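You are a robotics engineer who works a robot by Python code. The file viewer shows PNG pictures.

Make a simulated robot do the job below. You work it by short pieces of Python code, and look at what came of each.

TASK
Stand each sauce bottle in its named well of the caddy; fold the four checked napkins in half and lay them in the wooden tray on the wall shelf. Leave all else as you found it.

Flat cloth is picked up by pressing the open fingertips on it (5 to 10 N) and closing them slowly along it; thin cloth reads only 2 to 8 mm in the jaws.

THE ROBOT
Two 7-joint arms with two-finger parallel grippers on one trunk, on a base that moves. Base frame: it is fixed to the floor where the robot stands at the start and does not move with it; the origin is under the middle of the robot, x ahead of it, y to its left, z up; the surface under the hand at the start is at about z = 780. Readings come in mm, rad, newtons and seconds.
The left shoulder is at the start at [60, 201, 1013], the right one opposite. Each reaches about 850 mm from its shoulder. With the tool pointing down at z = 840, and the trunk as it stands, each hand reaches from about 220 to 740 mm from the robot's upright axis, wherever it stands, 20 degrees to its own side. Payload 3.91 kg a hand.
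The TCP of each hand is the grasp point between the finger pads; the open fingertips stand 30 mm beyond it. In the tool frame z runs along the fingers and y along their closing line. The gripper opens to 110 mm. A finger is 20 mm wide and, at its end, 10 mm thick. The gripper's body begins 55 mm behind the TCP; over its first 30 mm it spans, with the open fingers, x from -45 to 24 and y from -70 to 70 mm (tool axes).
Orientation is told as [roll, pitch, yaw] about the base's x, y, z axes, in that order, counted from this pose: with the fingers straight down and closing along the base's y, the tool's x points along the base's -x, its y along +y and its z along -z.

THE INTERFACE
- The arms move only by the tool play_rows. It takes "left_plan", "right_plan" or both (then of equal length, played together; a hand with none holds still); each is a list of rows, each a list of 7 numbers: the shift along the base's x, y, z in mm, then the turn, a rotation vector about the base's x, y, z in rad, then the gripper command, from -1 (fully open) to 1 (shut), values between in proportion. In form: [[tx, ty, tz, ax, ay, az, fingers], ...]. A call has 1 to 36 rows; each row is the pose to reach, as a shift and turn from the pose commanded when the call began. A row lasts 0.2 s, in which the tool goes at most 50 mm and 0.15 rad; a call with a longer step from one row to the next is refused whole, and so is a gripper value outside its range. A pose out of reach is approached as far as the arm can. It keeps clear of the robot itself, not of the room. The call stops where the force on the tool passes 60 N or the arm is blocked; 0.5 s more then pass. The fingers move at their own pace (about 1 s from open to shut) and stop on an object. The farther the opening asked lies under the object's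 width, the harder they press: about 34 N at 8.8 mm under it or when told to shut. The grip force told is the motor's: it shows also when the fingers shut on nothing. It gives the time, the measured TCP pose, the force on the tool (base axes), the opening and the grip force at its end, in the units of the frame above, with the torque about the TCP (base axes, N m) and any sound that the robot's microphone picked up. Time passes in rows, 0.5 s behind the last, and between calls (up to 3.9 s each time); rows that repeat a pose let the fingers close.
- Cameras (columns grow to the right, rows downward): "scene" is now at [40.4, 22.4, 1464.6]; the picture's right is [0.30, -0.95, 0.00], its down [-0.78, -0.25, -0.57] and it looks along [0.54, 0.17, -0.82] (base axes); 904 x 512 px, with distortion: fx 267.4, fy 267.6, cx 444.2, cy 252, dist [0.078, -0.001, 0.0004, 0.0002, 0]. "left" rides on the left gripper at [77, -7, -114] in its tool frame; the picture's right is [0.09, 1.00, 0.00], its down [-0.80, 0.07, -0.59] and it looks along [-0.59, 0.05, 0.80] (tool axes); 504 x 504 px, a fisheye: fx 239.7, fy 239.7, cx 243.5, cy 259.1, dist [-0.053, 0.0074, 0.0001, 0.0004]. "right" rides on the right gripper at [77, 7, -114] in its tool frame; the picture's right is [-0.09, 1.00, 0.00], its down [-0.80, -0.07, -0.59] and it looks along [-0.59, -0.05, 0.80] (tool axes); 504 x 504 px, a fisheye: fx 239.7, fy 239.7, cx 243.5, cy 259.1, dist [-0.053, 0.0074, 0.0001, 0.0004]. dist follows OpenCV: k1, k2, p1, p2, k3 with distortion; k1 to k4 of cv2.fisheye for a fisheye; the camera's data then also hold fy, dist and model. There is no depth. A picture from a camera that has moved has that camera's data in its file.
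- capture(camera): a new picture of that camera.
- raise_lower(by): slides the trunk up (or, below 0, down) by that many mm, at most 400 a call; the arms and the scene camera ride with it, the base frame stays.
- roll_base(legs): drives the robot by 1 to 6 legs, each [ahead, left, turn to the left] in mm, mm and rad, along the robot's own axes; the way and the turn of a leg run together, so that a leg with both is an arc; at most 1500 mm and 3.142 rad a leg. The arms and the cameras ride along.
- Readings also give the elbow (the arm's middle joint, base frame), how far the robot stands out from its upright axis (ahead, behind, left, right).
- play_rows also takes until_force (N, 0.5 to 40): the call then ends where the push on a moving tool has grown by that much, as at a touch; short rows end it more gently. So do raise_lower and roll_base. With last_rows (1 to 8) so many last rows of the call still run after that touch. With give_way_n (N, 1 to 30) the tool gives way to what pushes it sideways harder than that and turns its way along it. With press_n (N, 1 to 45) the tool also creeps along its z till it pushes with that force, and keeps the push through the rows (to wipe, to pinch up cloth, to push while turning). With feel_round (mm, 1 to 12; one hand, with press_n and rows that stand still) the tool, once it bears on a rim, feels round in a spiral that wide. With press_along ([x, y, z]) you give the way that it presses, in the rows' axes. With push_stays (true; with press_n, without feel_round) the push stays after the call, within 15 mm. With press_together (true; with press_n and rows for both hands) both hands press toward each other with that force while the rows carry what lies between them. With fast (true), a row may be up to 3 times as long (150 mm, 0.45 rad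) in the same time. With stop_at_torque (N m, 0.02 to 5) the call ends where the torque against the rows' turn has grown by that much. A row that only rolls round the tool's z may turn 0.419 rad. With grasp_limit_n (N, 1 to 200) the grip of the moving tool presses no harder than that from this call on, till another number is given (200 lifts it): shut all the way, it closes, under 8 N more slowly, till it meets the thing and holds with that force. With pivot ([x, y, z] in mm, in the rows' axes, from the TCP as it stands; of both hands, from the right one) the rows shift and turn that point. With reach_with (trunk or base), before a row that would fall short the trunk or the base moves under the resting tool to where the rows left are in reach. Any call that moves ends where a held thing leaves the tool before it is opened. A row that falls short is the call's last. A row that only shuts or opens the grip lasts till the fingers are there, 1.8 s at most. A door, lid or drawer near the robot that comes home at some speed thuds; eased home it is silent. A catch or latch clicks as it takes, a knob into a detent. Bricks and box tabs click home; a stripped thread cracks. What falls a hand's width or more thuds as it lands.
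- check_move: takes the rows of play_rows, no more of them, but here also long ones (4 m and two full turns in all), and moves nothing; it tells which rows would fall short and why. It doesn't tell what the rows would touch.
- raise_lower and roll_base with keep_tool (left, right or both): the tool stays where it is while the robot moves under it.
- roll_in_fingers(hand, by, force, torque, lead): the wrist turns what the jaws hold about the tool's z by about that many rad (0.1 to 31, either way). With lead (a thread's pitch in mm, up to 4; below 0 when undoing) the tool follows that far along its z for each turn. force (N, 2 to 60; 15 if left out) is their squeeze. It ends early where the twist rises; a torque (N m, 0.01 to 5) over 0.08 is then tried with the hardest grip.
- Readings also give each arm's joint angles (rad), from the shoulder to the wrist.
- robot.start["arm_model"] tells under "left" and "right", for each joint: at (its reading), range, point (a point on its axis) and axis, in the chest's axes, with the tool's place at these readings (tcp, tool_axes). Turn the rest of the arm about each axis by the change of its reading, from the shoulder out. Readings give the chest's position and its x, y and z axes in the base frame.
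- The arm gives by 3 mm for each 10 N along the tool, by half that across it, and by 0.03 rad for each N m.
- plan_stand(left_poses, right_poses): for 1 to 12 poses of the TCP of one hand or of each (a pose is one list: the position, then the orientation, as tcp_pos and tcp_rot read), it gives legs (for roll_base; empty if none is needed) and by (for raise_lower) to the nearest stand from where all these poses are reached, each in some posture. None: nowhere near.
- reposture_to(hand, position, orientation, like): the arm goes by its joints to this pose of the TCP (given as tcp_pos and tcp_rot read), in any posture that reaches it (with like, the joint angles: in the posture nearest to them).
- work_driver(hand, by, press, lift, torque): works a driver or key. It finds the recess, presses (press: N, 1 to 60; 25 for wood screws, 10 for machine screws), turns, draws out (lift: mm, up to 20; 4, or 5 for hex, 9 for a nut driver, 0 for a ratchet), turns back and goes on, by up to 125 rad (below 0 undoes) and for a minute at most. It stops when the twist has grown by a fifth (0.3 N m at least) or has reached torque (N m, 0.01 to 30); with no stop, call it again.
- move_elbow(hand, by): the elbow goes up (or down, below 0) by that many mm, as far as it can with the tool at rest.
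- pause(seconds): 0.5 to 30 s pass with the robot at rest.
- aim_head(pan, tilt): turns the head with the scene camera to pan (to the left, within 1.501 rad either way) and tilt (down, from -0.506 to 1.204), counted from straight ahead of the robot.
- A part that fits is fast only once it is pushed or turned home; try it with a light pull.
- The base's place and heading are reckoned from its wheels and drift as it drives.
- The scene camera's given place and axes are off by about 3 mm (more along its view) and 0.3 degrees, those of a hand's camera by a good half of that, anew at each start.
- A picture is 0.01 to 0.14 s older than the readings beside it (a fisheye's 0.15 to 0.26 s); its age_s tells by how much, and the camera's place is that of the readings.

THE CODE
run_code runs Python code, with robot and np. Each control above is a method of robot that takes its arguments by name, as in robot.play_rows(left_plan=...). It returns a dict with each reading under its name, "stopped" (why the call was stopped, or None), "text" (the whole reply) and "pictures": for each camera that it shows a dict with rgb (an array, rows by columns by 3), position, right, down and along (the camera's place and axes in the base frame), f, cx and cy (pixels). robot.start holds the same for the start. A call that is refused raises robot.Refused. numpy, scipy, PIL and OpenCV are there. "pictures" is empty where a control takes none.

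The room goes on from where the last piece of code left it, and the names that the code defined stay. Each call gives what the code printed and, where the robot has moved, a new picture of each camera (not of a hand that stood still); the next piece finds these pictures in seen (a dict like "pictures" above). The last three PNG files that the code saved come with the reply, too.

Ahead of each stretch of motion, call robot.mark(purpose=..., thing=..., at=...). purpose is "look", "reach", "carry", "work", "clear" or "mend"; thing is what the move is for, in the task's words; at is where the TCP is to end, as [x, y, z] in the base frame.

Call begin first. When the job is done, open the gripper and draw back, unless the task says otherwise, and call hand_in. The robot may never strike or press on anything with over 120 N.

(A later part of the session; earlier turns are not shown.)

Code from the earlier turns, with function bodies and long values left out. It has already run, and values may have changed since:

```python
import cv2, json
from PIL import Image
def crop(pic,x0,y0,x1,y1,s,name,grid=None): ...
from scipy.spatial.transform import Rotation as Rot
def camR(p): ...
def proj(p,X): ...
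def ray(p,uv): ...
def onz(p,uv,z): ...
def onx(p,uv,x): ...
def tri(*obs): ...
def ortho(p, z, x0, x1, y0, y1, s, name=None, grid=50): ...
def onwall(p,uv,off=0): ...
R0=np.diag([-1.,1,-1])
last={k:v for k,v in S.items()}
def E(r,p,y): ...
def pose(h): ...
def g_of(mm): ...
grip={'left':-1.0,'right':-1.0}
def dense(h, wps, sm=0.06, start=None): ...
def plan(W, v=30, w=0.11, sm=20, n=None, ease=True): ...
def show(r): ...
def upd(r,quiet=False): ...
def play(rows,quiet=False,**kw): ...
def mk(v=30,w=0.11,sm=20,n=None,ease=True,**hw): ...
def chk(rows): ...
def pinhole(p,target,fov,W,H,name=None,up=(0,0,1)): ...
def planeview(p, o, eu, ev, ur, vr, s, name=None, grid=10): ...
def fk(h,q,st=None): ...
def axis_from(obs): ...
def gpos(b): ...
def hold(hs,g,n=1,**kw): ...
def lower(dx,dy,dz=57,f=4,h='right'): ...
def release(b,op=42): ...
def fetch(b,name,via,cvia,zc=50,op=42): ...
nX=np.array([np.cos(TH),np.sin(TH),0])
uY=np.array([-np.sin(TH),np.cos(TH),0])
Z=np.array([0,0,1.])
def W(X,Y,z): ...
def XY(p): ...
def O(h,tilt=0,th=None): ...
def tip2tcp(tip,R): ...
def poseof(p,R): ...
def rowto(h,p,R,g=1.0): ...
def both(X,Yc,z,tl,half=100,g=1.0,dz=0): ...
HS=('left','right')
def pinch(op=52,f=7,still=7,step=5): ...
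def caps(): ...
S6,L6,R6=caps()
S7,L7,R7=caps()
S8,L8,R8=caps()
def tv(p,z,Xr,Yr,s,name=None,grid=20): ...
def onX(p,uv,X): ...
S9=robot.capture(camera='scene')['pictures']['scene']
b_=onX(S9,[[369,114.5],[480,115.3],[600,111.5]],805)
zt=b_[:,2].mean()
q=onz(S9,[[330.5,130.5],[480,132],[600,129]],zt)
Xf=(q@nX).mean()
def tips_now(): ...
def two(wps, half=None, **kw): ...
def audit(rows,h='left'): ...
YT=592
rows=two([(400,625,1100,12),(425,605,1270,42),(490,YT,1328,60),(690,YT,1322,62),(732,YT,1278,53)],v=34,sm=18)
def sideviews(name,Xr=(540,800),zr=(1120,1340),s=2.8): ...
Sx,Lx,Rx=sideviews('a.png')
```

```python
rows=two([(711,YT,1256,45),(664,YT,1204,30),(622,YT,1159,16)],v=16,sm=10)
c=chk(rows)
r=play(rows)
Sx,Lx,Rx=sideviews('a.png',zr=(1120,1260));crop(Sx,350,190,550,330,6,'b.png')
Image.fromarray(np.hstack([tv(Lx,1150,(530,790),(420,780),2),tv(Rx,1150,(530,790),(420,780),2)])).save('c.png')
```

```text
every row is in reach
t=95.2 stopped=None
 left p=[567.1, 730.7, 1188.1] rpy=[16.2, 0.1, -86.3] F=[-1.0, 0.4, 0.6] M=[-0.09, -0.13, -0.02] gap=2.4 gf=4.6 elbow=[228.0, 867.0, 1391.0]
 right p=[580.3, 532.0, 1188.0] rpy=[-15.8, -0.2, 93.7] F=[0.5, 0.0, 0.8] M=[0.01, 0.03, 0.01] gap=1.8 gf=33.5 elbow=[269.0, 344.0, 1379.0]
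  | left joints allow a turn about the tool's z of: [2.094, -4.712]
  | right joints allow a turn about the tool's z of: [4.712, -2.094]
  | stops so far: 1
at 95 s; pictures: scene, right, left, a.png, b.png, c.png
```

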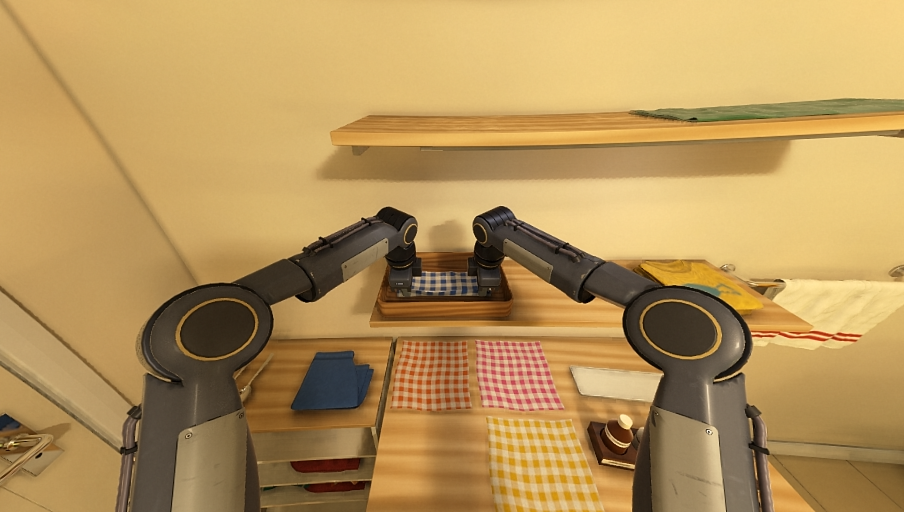

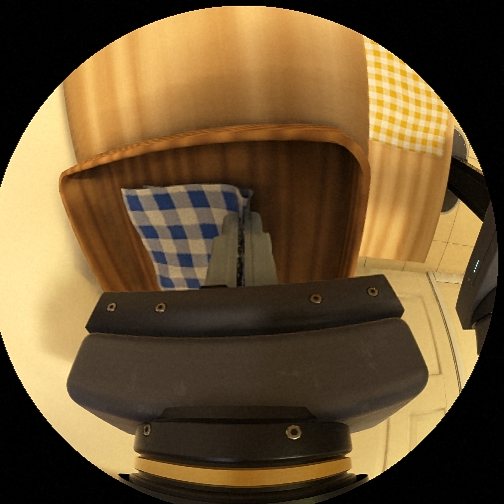

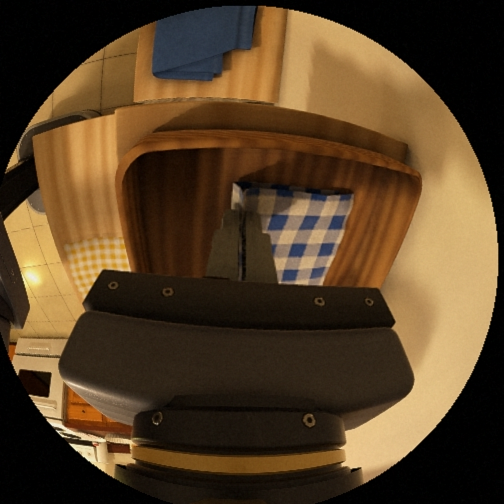

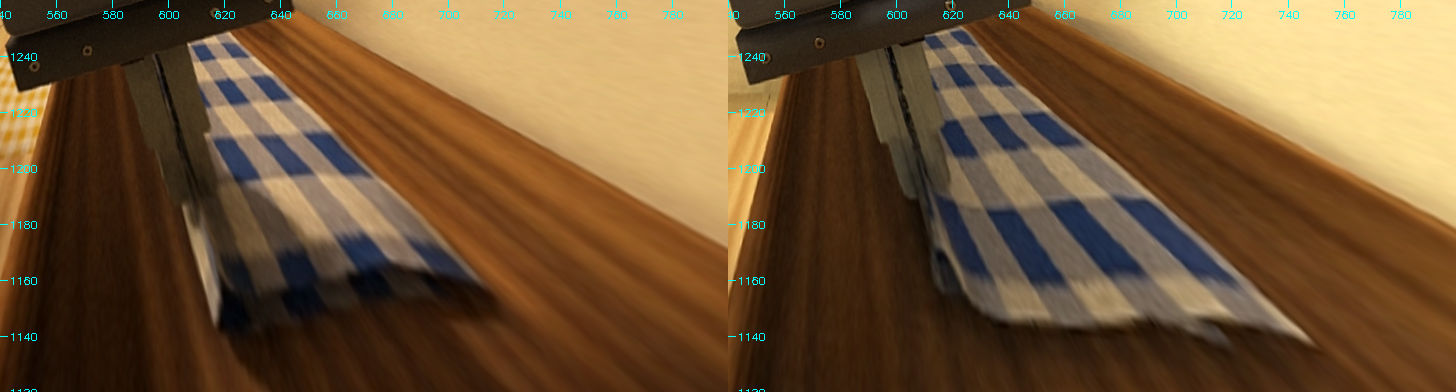

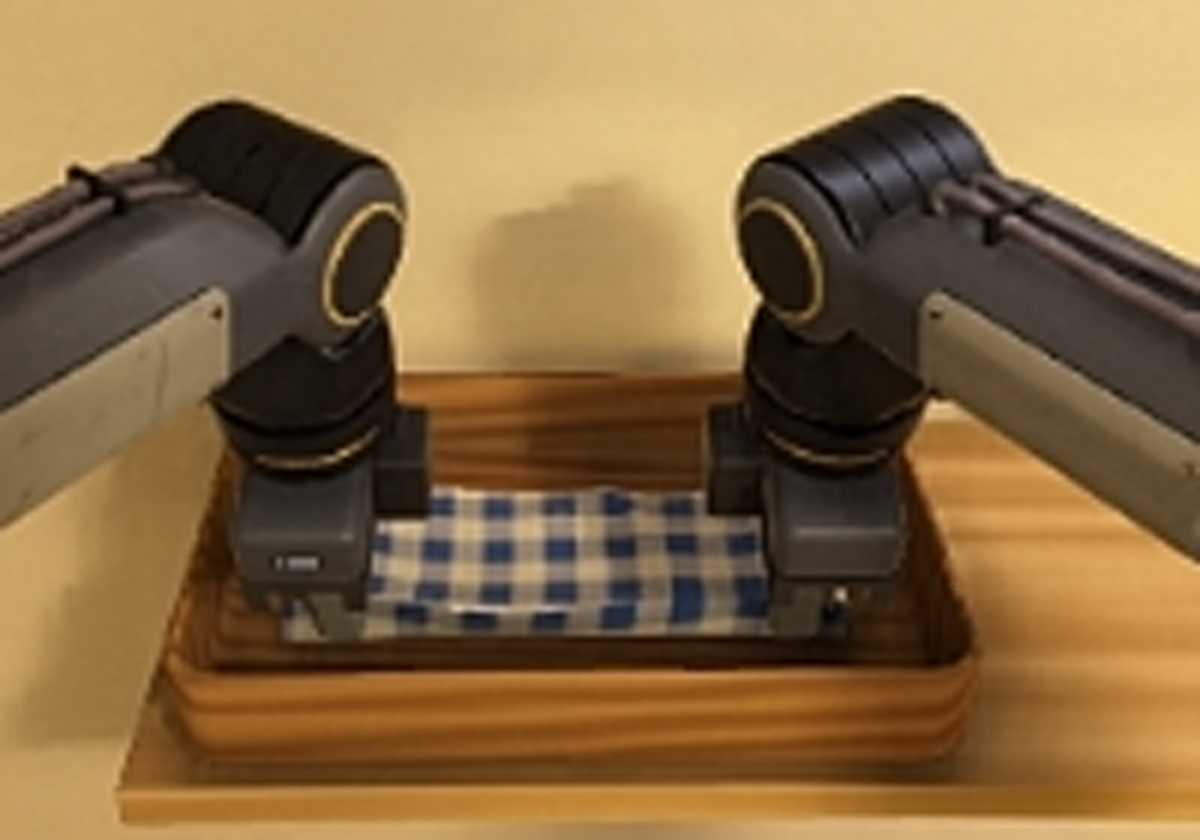

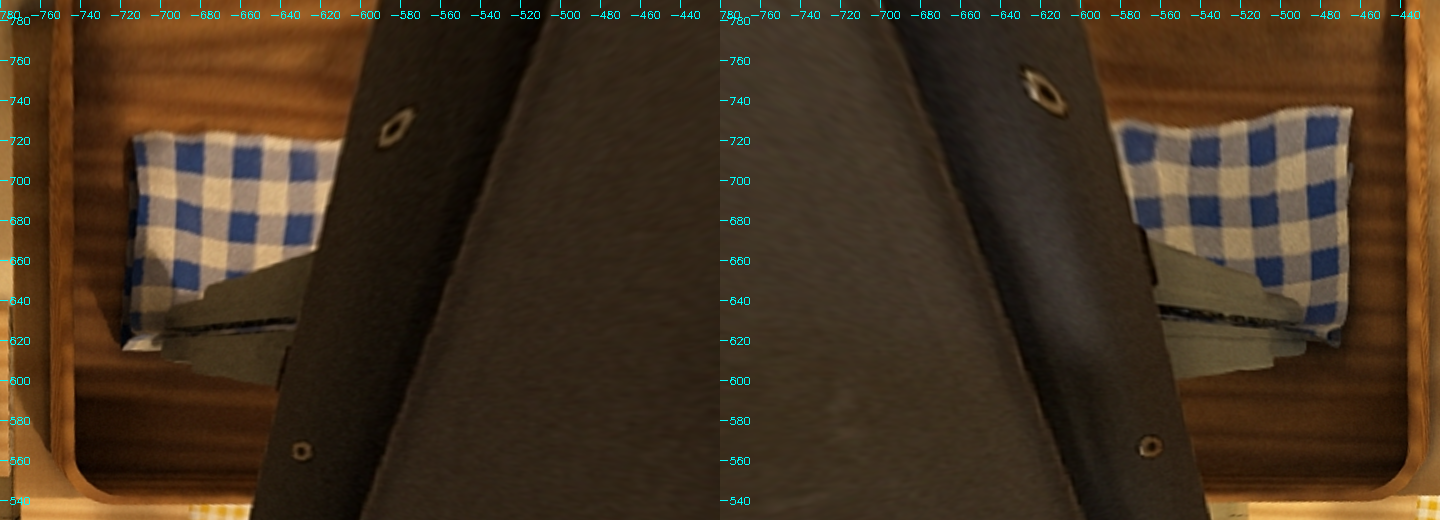

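```python
Image.fromarray(np.hstack([tv(Lx,1150,(590,760),(630,750),5,grid=10),tv(Rx,1150,(590,760),(440,560),5,grid=10)])).save('a.png')
A=np.hstack([tv(L6,783,(240,530),(690,790),2.6,grid=10),tv(L7,783,(240,530),(690,790),2.6,grid=10),tv(R6,783,(240,530),(480,580),2.6,grid=10),tv(R7,783,(240,530),(480,580),2.6,grid=10)])
Image.fromarray(A).resize((A.shape[1]*3//2,A.shape[0]*3//2),Image.BICUBIC).save('b.png')
Image.fromarray(np.hstack([cv2.resize(L8['rgb'][140:230,205:280],None,fx=9,fy=9,interpolation=cv2.INTER_CUBIC),cv2.resize(R8['rgb'][140:230,205:280],None,fx=9,fy=9,interpolation=cv2.INTER_CUBIC)])).save('c.png')
```

```text
at 95 s; pictures: a.png, b.png, c.png
```

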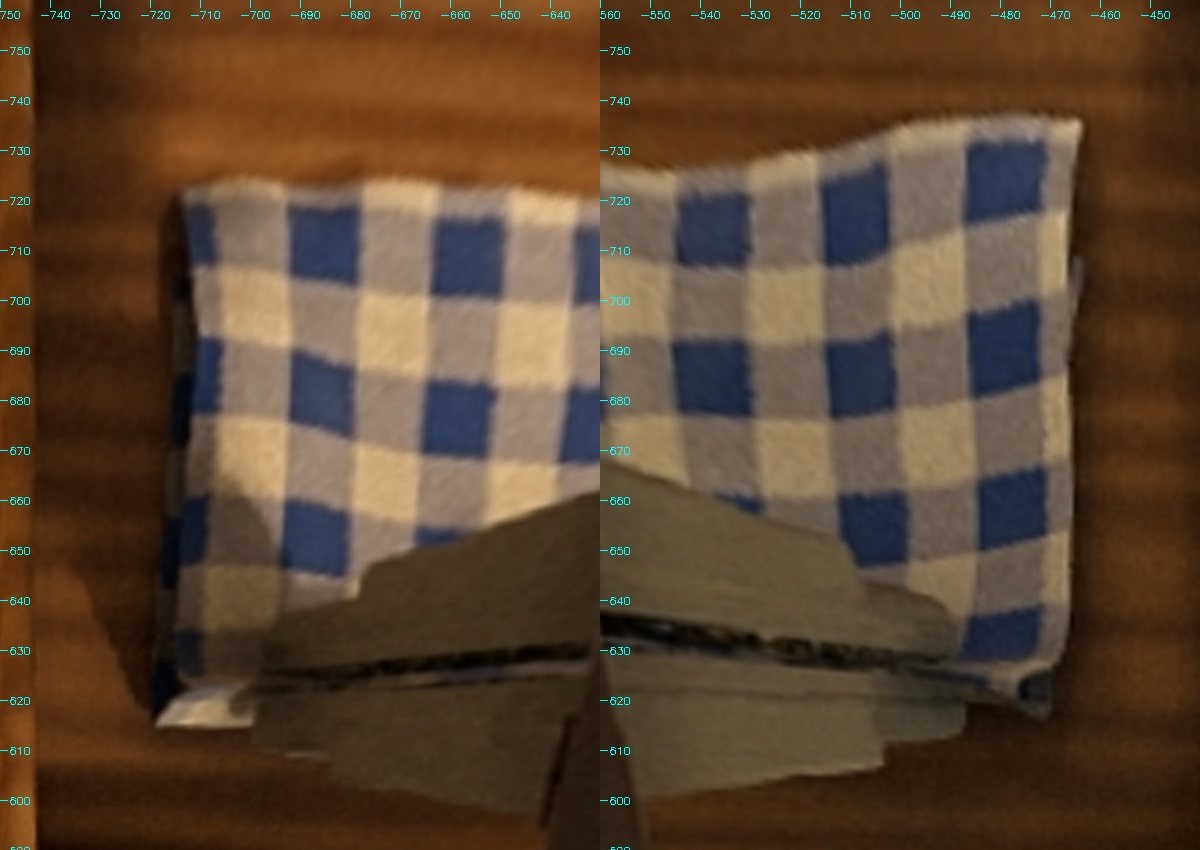

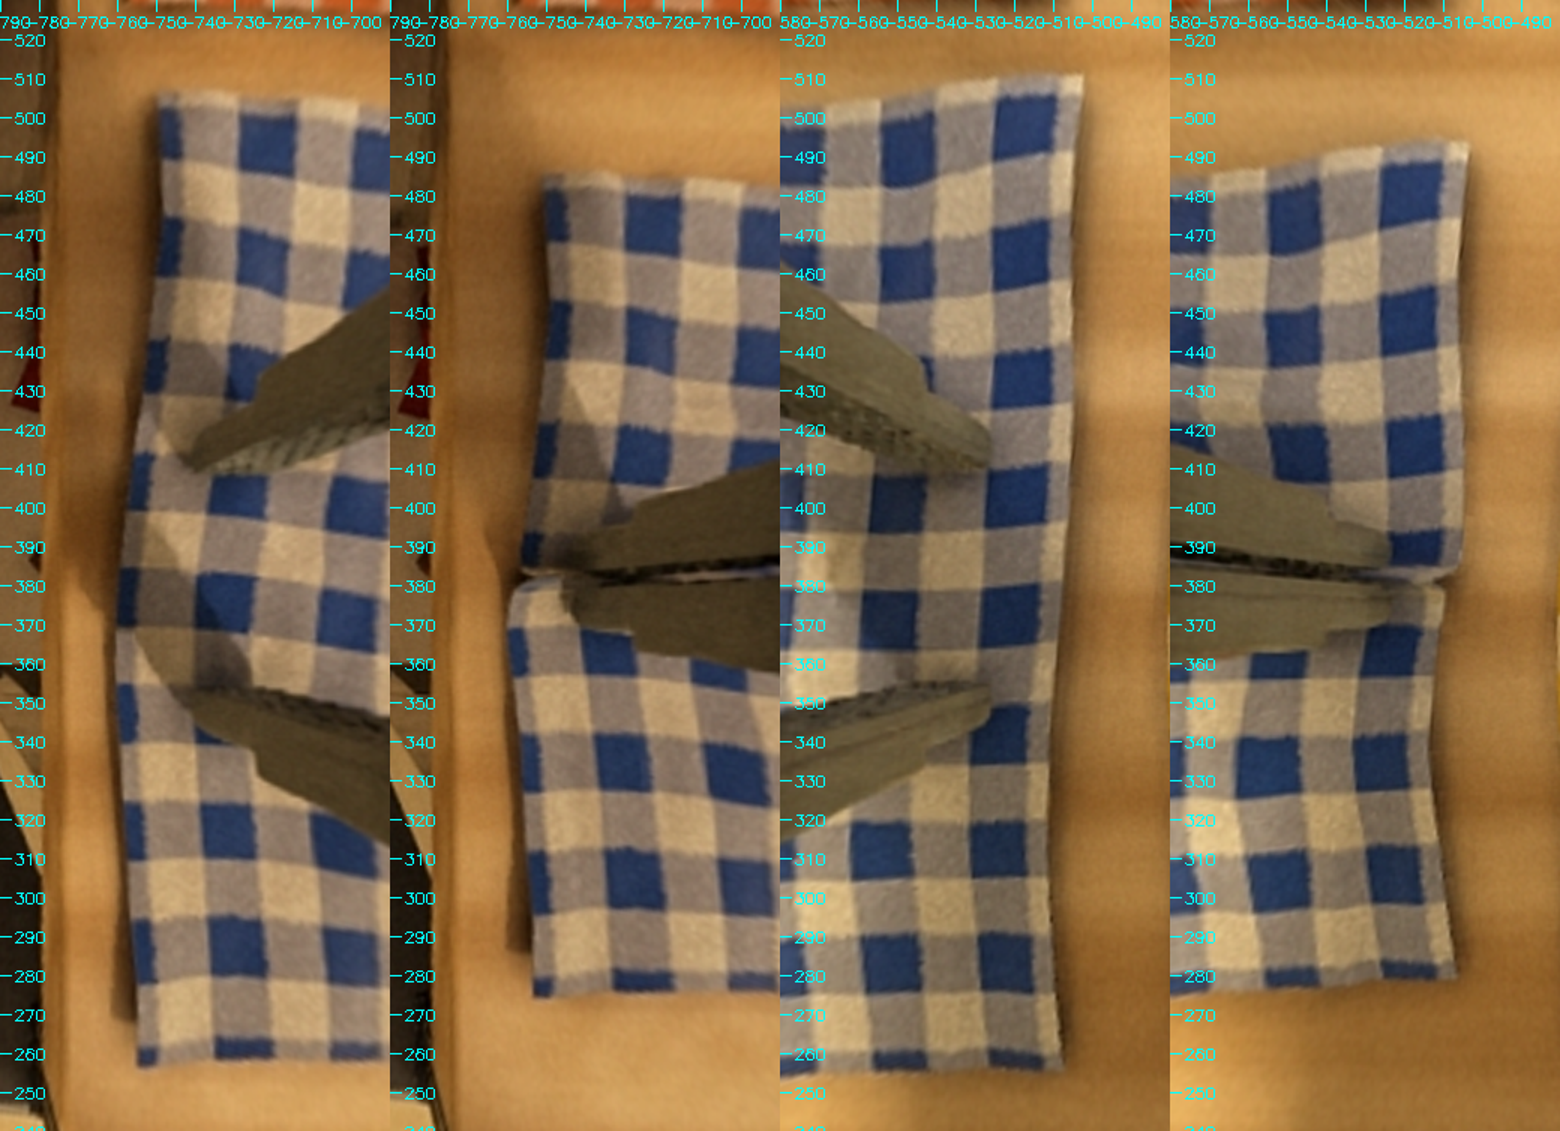

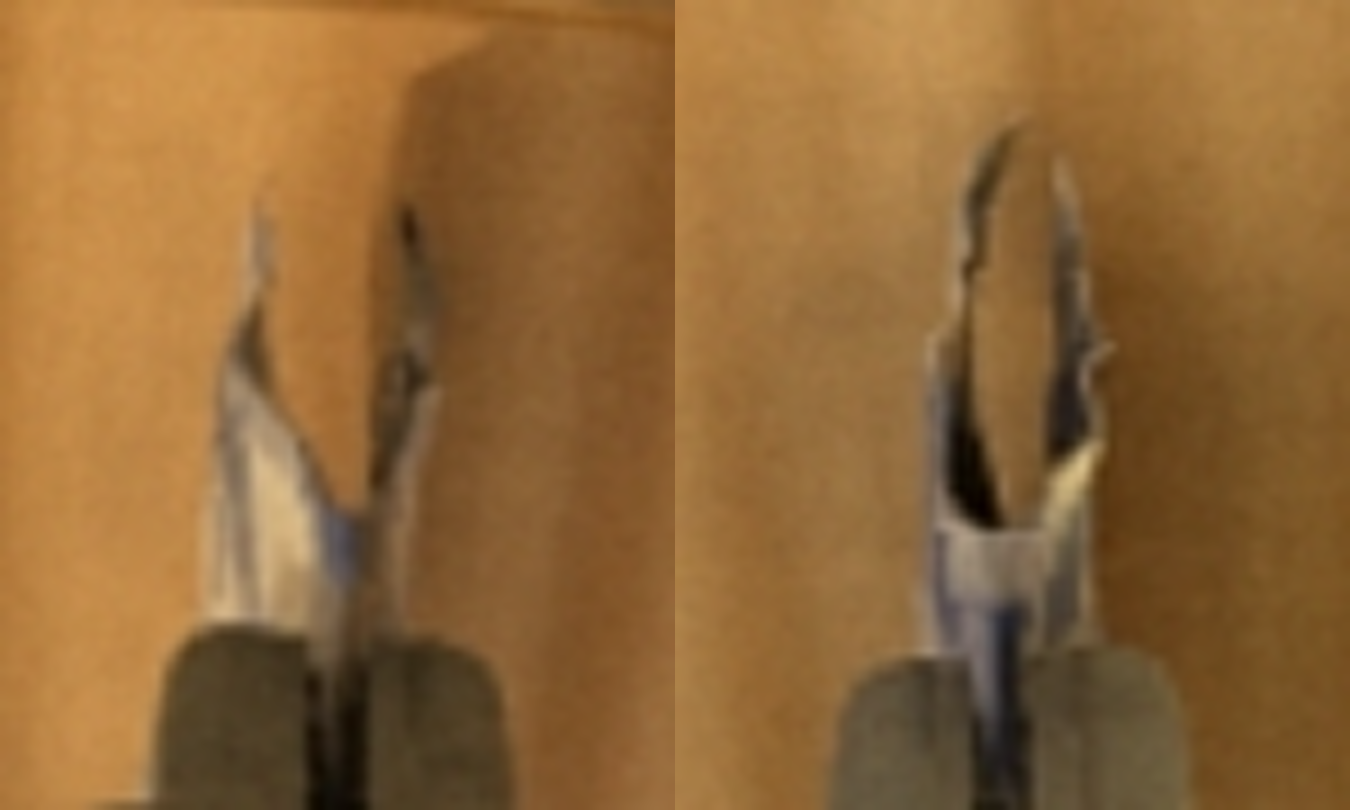

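```python
def letgo(zf,Xf=622):
    robot.mark(purpose='clear',thing='folded napkin in the tray',at=tip2tcp(W(520,YT+100,1255),O('left',16)).tolist())
    hold(HS,g_of(18),quiet=True)
    rows=two([(Xf-17,YT,zf+5,14),(Xf-25,YT,zf+30,12),(Xf-32,YT,1232,12,g_of(30)),(520,YT,1245,12,g_of(52))],v=20,sm=6)
    r=play(rows)
    Sx,Lx,Rx=caps()
    crop(Sx,365,235,525,325,8,'a.png')
    Image.fromarray(np.hstack([tv(Lx,zf-7,(540,780),(440,750),2.4),tv(Rx,zf-7,(540,780),(440,750),2.4)])).save('b.png')
    return Sx,Lx,Rx
Sx,Lx,Rx=letgo(1159)
```

```text
t=102.7 stopped=None
 left p=[466.7, 724.4, 1273.7] rpy=[12.1, 0.0, -86.3] F=[-0.9, 0.4, 0.4] M=[-0.05, -0.09, 0.0] gap=50.4 gf=0.1 elbow=[158.0, 884.0, 1435.0]
 right p=[480.4, 524.7, 1274.3] rpy=[-11.9, 0.0, 93.6] F=[0.4, -0.3, -0.1] M=[0.04, 0.04, 0.01] gap=50.8 gf=0.0 elbow=[202.0, 321.0, 1426.0]
  | left joints allow a turn about the tool's z of: [2.094, -4.189]
  | right joints allow a turn about the tool's z of: [4.189, -2.269]
  | stops so far: 1
at 103 s; pictures: scene, right, left, a.png, b.png
```

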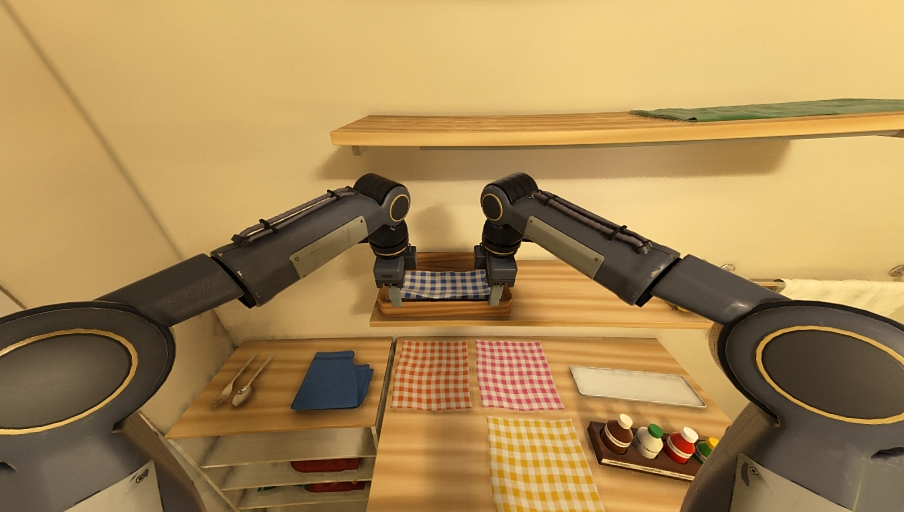

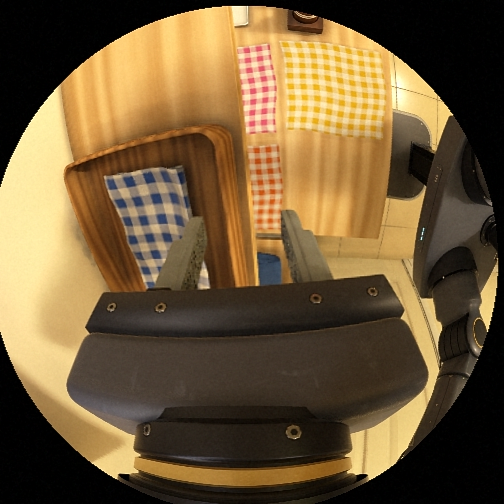

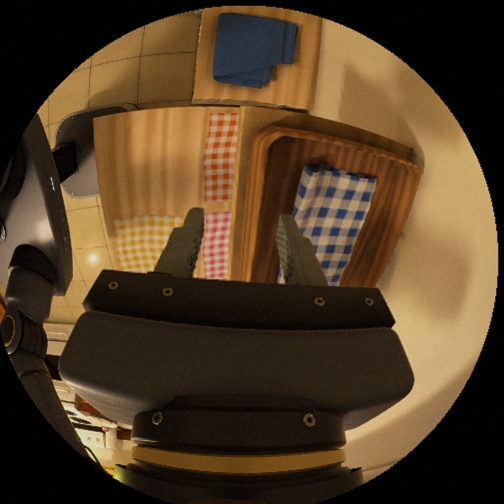

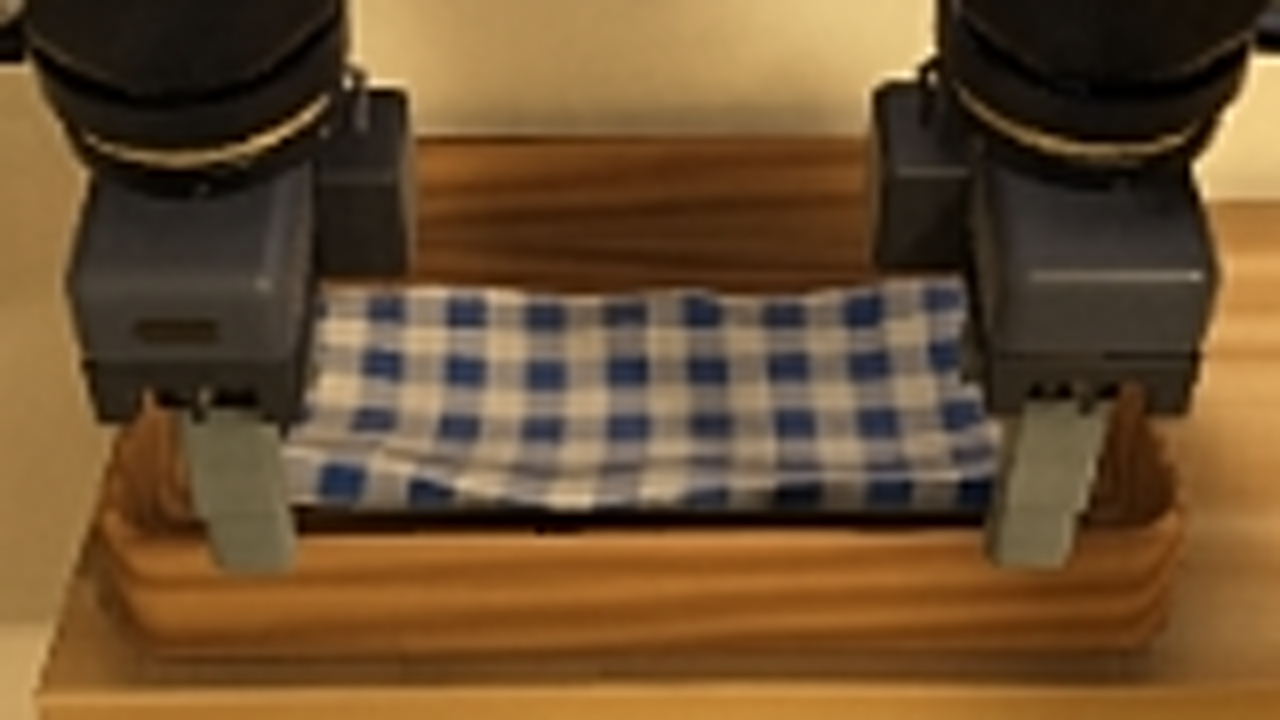

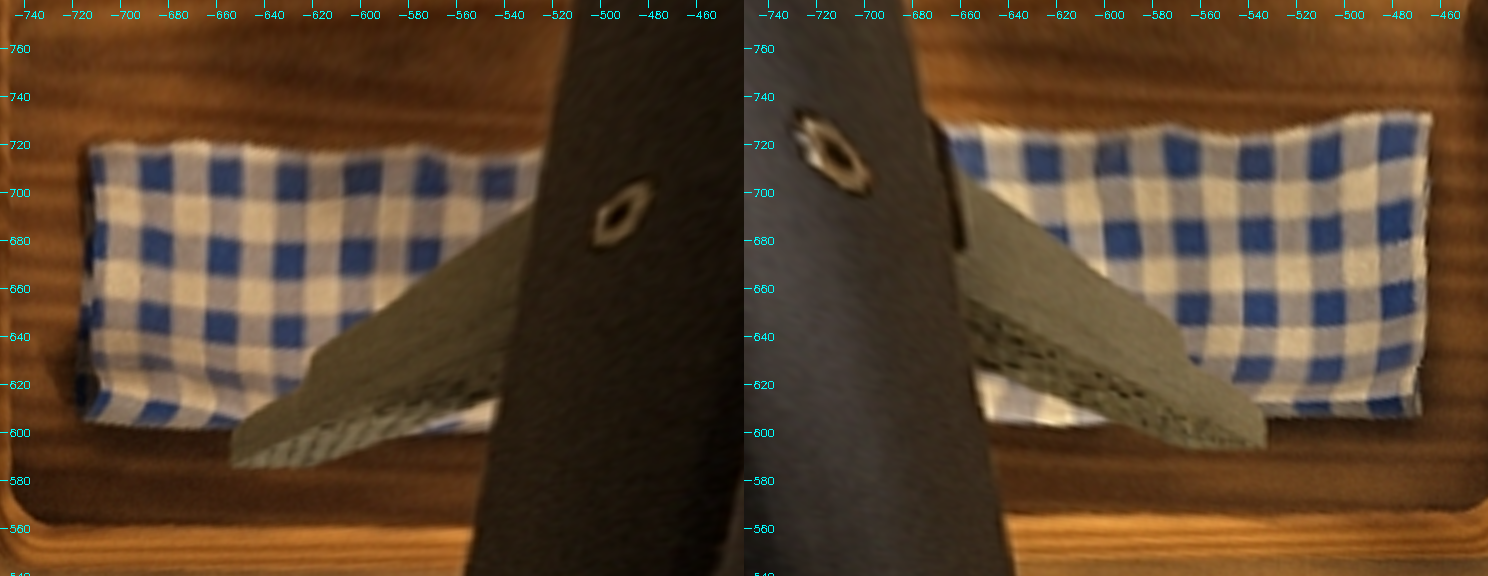

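```python
robot.mark(purpose='reach',thing='yellow checked napkin',at=[360,475,811])
rows=two([(435,575,1225,8),(392,450,1050,2),(387,348,880,0),(387,348,835,0)],half=100,v=36,sm=20)
c=chk(rows)
if 'every row is in reach' in c['text']:
    r=play(rows)
    Sx,Lx,Rx=caps()
    Image.fromarray(np.hstack([tv(Lx,783,(240,530),(380,500),4,grid=10),tv(Rx,783,(240,530),(200,320),4,grid=10)])).save('a.png')
    print(XY(last['left_tcp_pos']),XY(last['right_tcp_pos']))
```

```text
every row is in reach
t=107.5 stopped=None
 left p=[356.5, 472.4, 866.1] rpy=[0.1, 0.1, -85.9] F=[0.0, 0.3, 0.2] M=[-0.04, 0.01, 0.01] gap=50.4 gf=0.0 elbow=[292.0, 688.0, 1290.0]
 right p=[369.1, 272.9, 864.9] rpy=[-0.2, 0.1, 93.7] F=[0.1, 0.0, 0.0] M=[-0.01, 0.02, 0.01] gap=50.8 gf=0.1 elbow=[229.0, 207.0, 1343.0]
  | left joints allow a turn about the tool's z of: [2.967, -4.363]
  | right joints allow a turn about the tool's z of: [5.934, -1.92]
  | stops so far: 1
[386.9 447.9] [386.3 248. ]
at 108 s; pictures: scene, right, left, a.png
```

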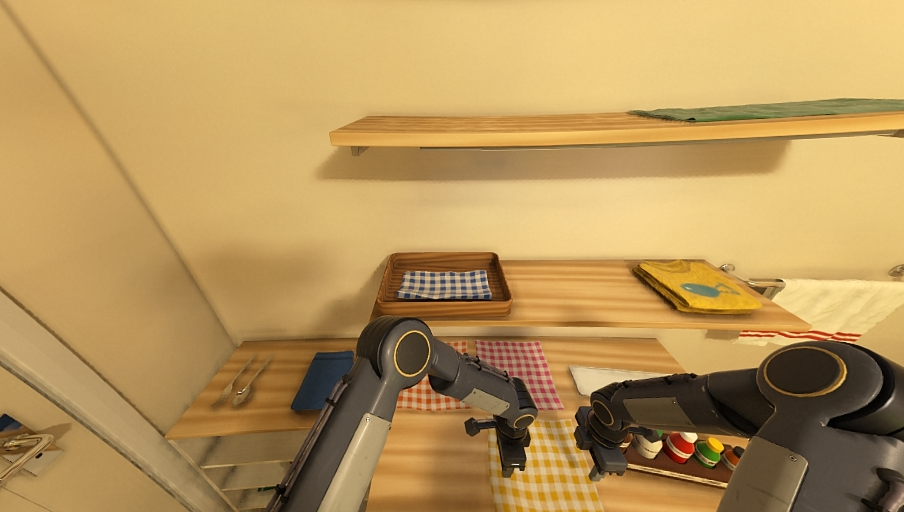

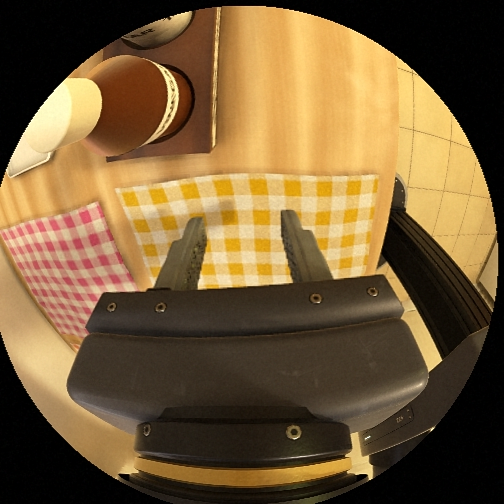

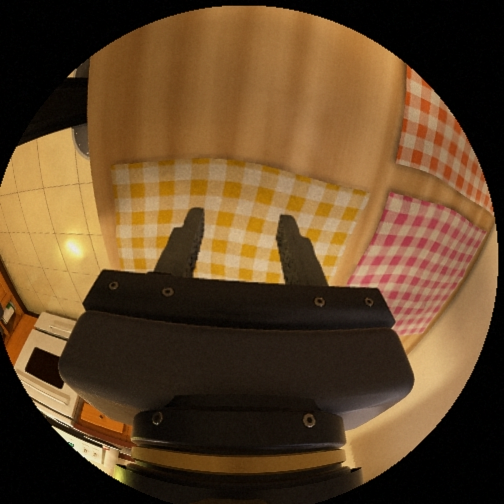

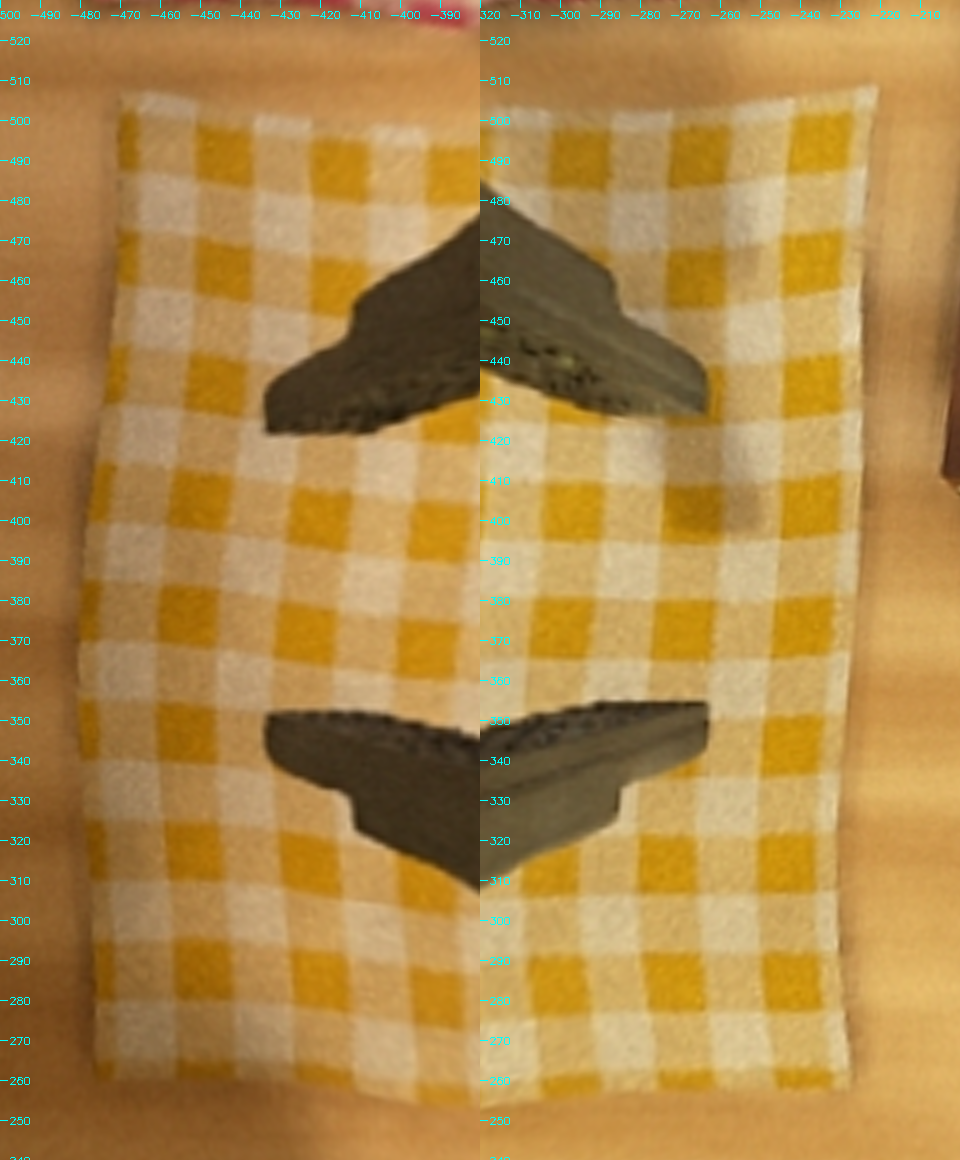

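```python
def pinch(f=7,still=6):
    gs=[grip['left']]*still+[g_of(x) for x in (45,38,31,24,17,10)]+[1.0]
    return play({h:[[0,0,0,0,0,0,g] for g in gs] for h in HS},press_n=f)
play(mk(v=20,left=[(W(384.5,453,816),O('left'),None)],right=[(W(387,251,816),O('right'),None)]),quiet=True)
robot.mark(purpose='work',thing='yellow checked napkin (pinch up its middle line)',at=W(384.5,453,811).tolist())
r=pinch()
Sx,Lx,Rx=caps()
Image.fromarray(np.hstack([tv(Lx,783,(240,530),(380,500),4,grid=10),tv(Rx,783,(240,530),(200,320),4,grid=10)])).save('a.png')
```

```text
t=113.7 stopped=None
 left p=[353.7, 476.5, 811.4] rpy=[0.2, 0.0, -86.3] F=[0.7, -0.9, 5.9] M=[-0.03, -0.01, 0.01] gap=2.1 gf=32.7 elbow=[301.0, 672.0, 1256.0]
 right p=[370.0, 277.0, 811.4] rpy=[-0.1, 0.1, 93.9] F=[-0.8, 1.7, 8.7] M=[-0.01, 0.07, 0.04] gap=9.8 gf=30.0 elbow=[266.0, 214.0, 1305.0]
  | left joints allow a turn about the tool's z of: [2.967, -4.363]
  | right joints allow a turn about the tool's z of: [5.934, -2.094]
  | stops so far: 1
at 114 s; pictures: scene, right, left, a.png
```

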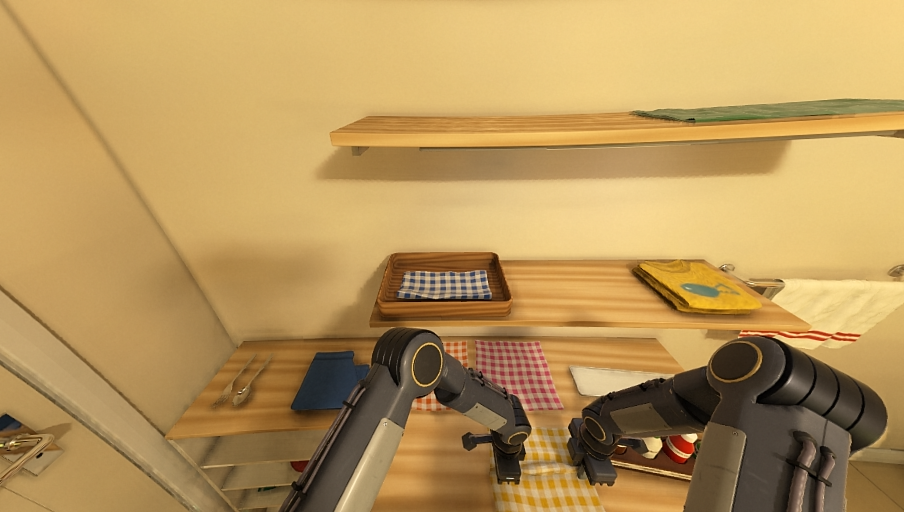

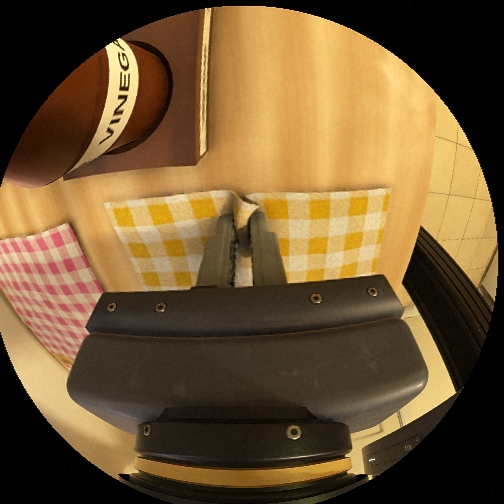

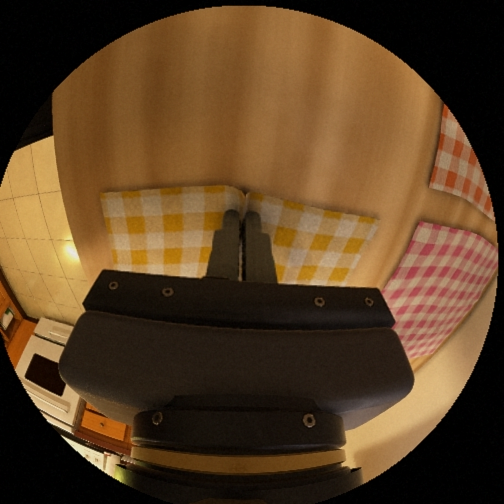

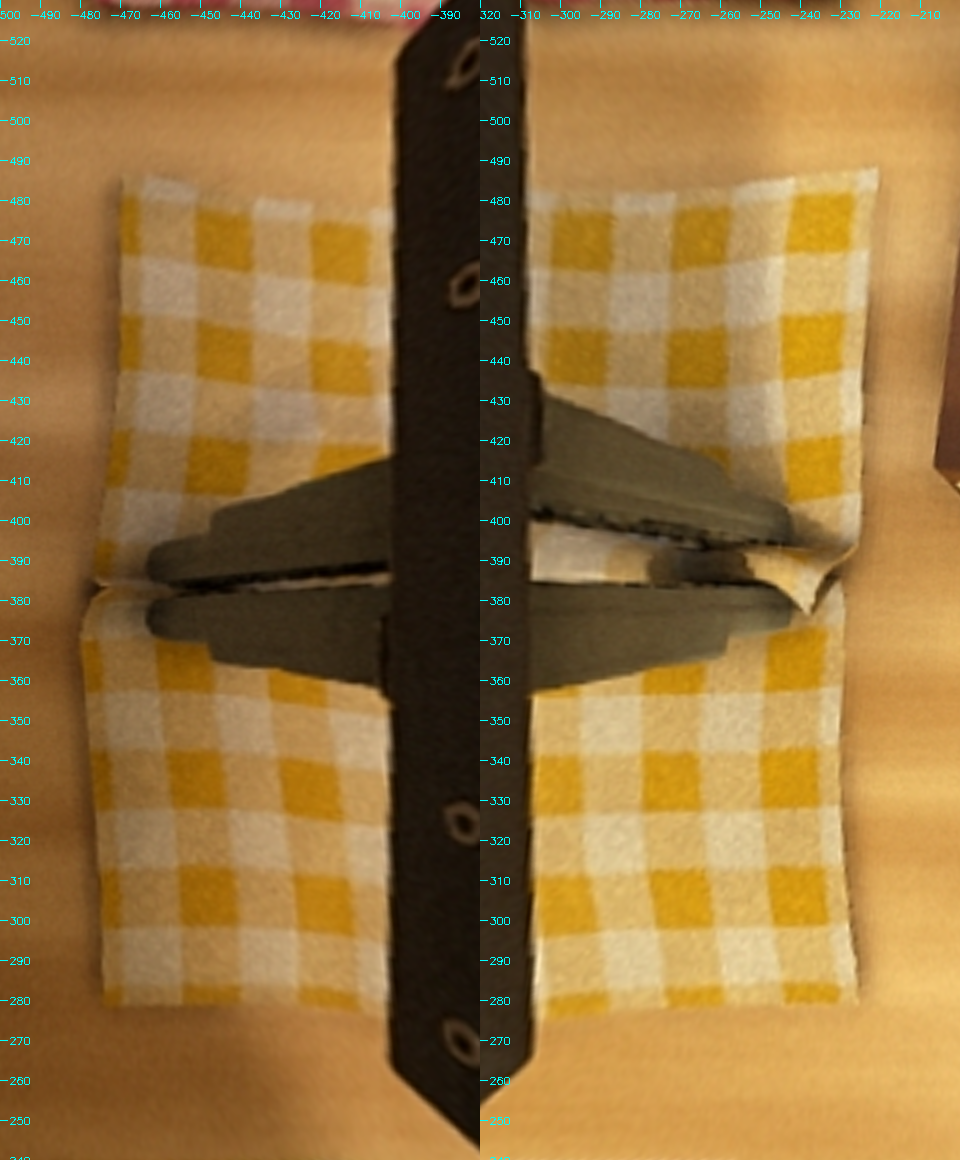

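```python
robot.mark(purpose='work',thing='yellow checked napkin (lift it by the fold, so it folds in half)',at=W(386,475,970).tolist())
rows=two([(385.7,352,860,0),(386,375,940,0)],v=22,sm=15)
r=play(rows)
Sx,Lx,Rx=caps()
Image.fromarray(np.hstack([cv2.resize(Lx['rgb'][130:240,195:290],None,fx=7,fy=7,interpolation=cv2.INTER_CUBIC),cv2.resize(Rx['rgb'][130:240,195:290],None,fx=7,fy=7,interpolation=cv2.INTER_CUBIC)])).save('a.png')
crop(Sx,450,390,650,512,6,'b.png')
```

```text
t=116.2 stopped=None
 left p=[354.3, 499.7, 967.2] rpy=[-0.5, -0.1, -86.4] F=[-0.2, -1.9, -0.1] M=[-0.06, -0.03, 0.0] gap=2.1 gf=32.9 elbow=[266.0, 739.0, 1355.0]
 right p=[366.6, 299.4, 967.4] rpy=[0.0, 0.0, 93.9] F=[0.1, 2.1, -0.1] M=[0.01, 0.01, 0.01] gap=8.4 gf=24.5 elbow=[167.0, 228.0, 1404.0]
  | left joints allow a turn about the tool's z of: [2.967, -4.538]
  | right joints allow a turn about the tool's z of: [5.76, -1.92]
  | stops so far: 1
at 116 s; pictures: scene, right, left, a.png, b.png
```

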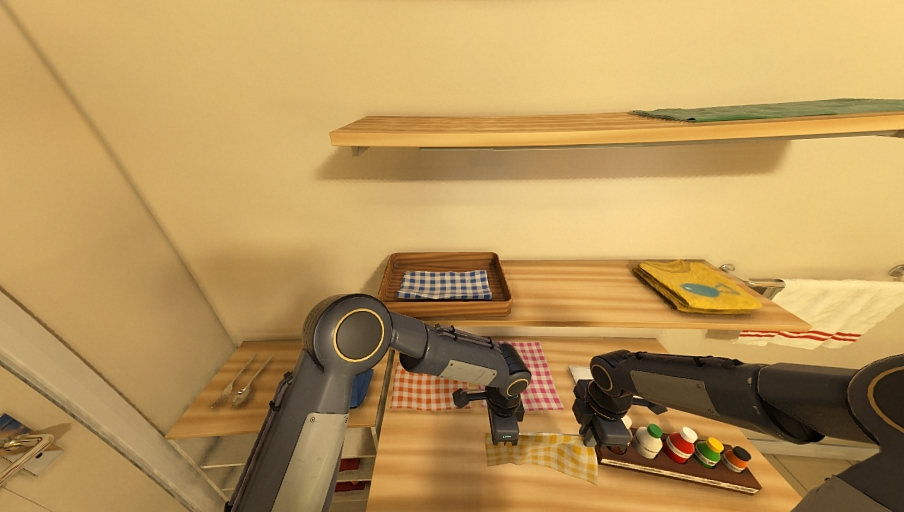

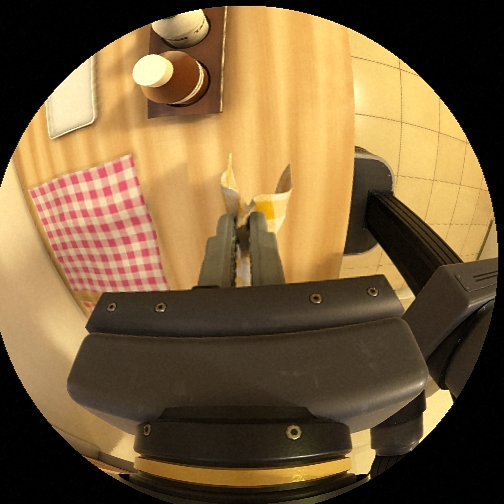

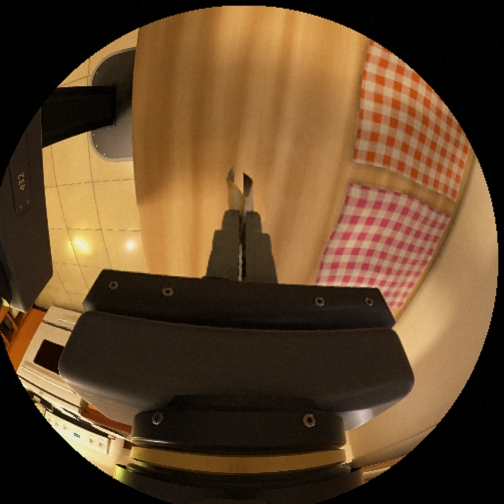

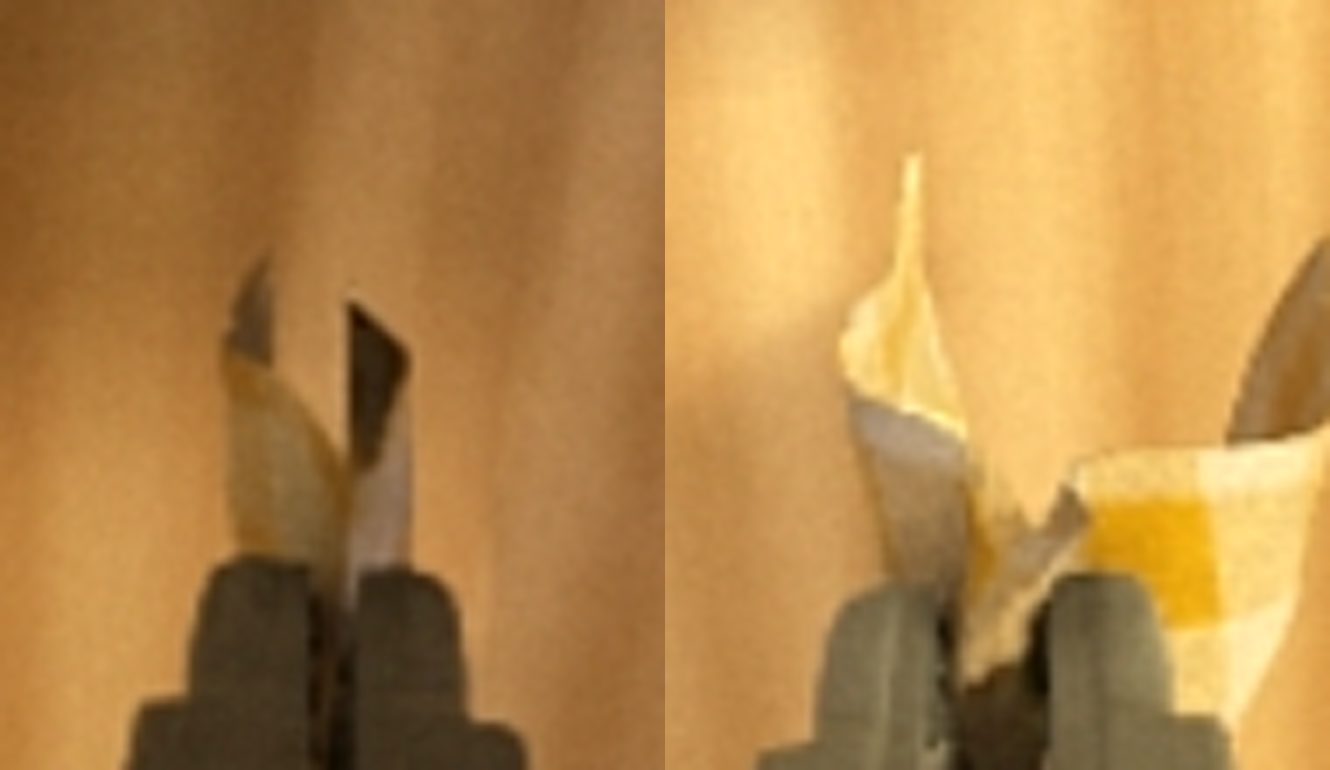

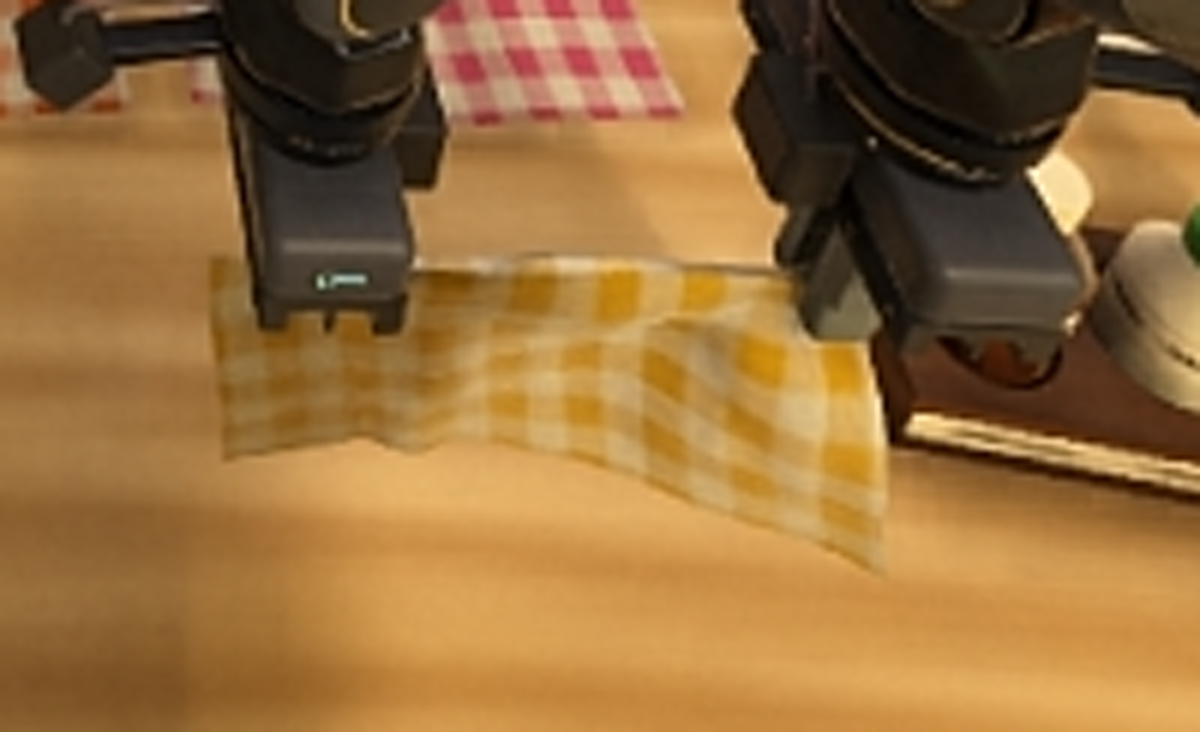

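```python
t=tips_now();hf=np.linalg.norm(t['left']-t['right'])/2;print(hf)
robot.mark(purpose='carry',thing='yellow checked napkin',at=tip2tcp(W(617,YT+100,1168),O('left',24)).tolist())
rows=two([(400,480,1100,12),(425,575,1270,42),(490,YT,1330,60),(685,YT,1326,62),(724,YT,1288,54)],half=hf-1.5,v=34,sm=18)
c=chk(rows)
if 'every row is in reach' in c['text']:
    r=play(rows)
    Sx,Lx,Rx=sideviews('a.png');crop(Sx,350,190,550,330,6,'b.png')
```

```text
100.3085950050025
every row is in reach
t=122.0 stopped=None
 left p=[652.4, 736.2, 1305.1] rpy=[54.3, 0.1, -86.2] F=[-3.2, 0.3, 0.8] M=[-0.05, -0.15, -0.06] gap=2.1 gf=33.1 elbow=[203.0, 863.0, 1412.0]
 right p=[666.2, 538.7, 1305.6] rpy=[-53.9, -0.2, 93.8] F=[0.3, -0.6, -0.1] M=[0.06, -0.02, 0.09] gap=2.4 gf=4.3 elbow=[264.1, 326.0, 1379.0]
  | left joints allow a turn about the tool's z of: [2.269, -4.712]
  | right joints allow a turn about the tool's z of: [3.84, -2.094]
  | stops so far: 1
at 122 s; pictures: scene, right, left, a.png, b.png
```

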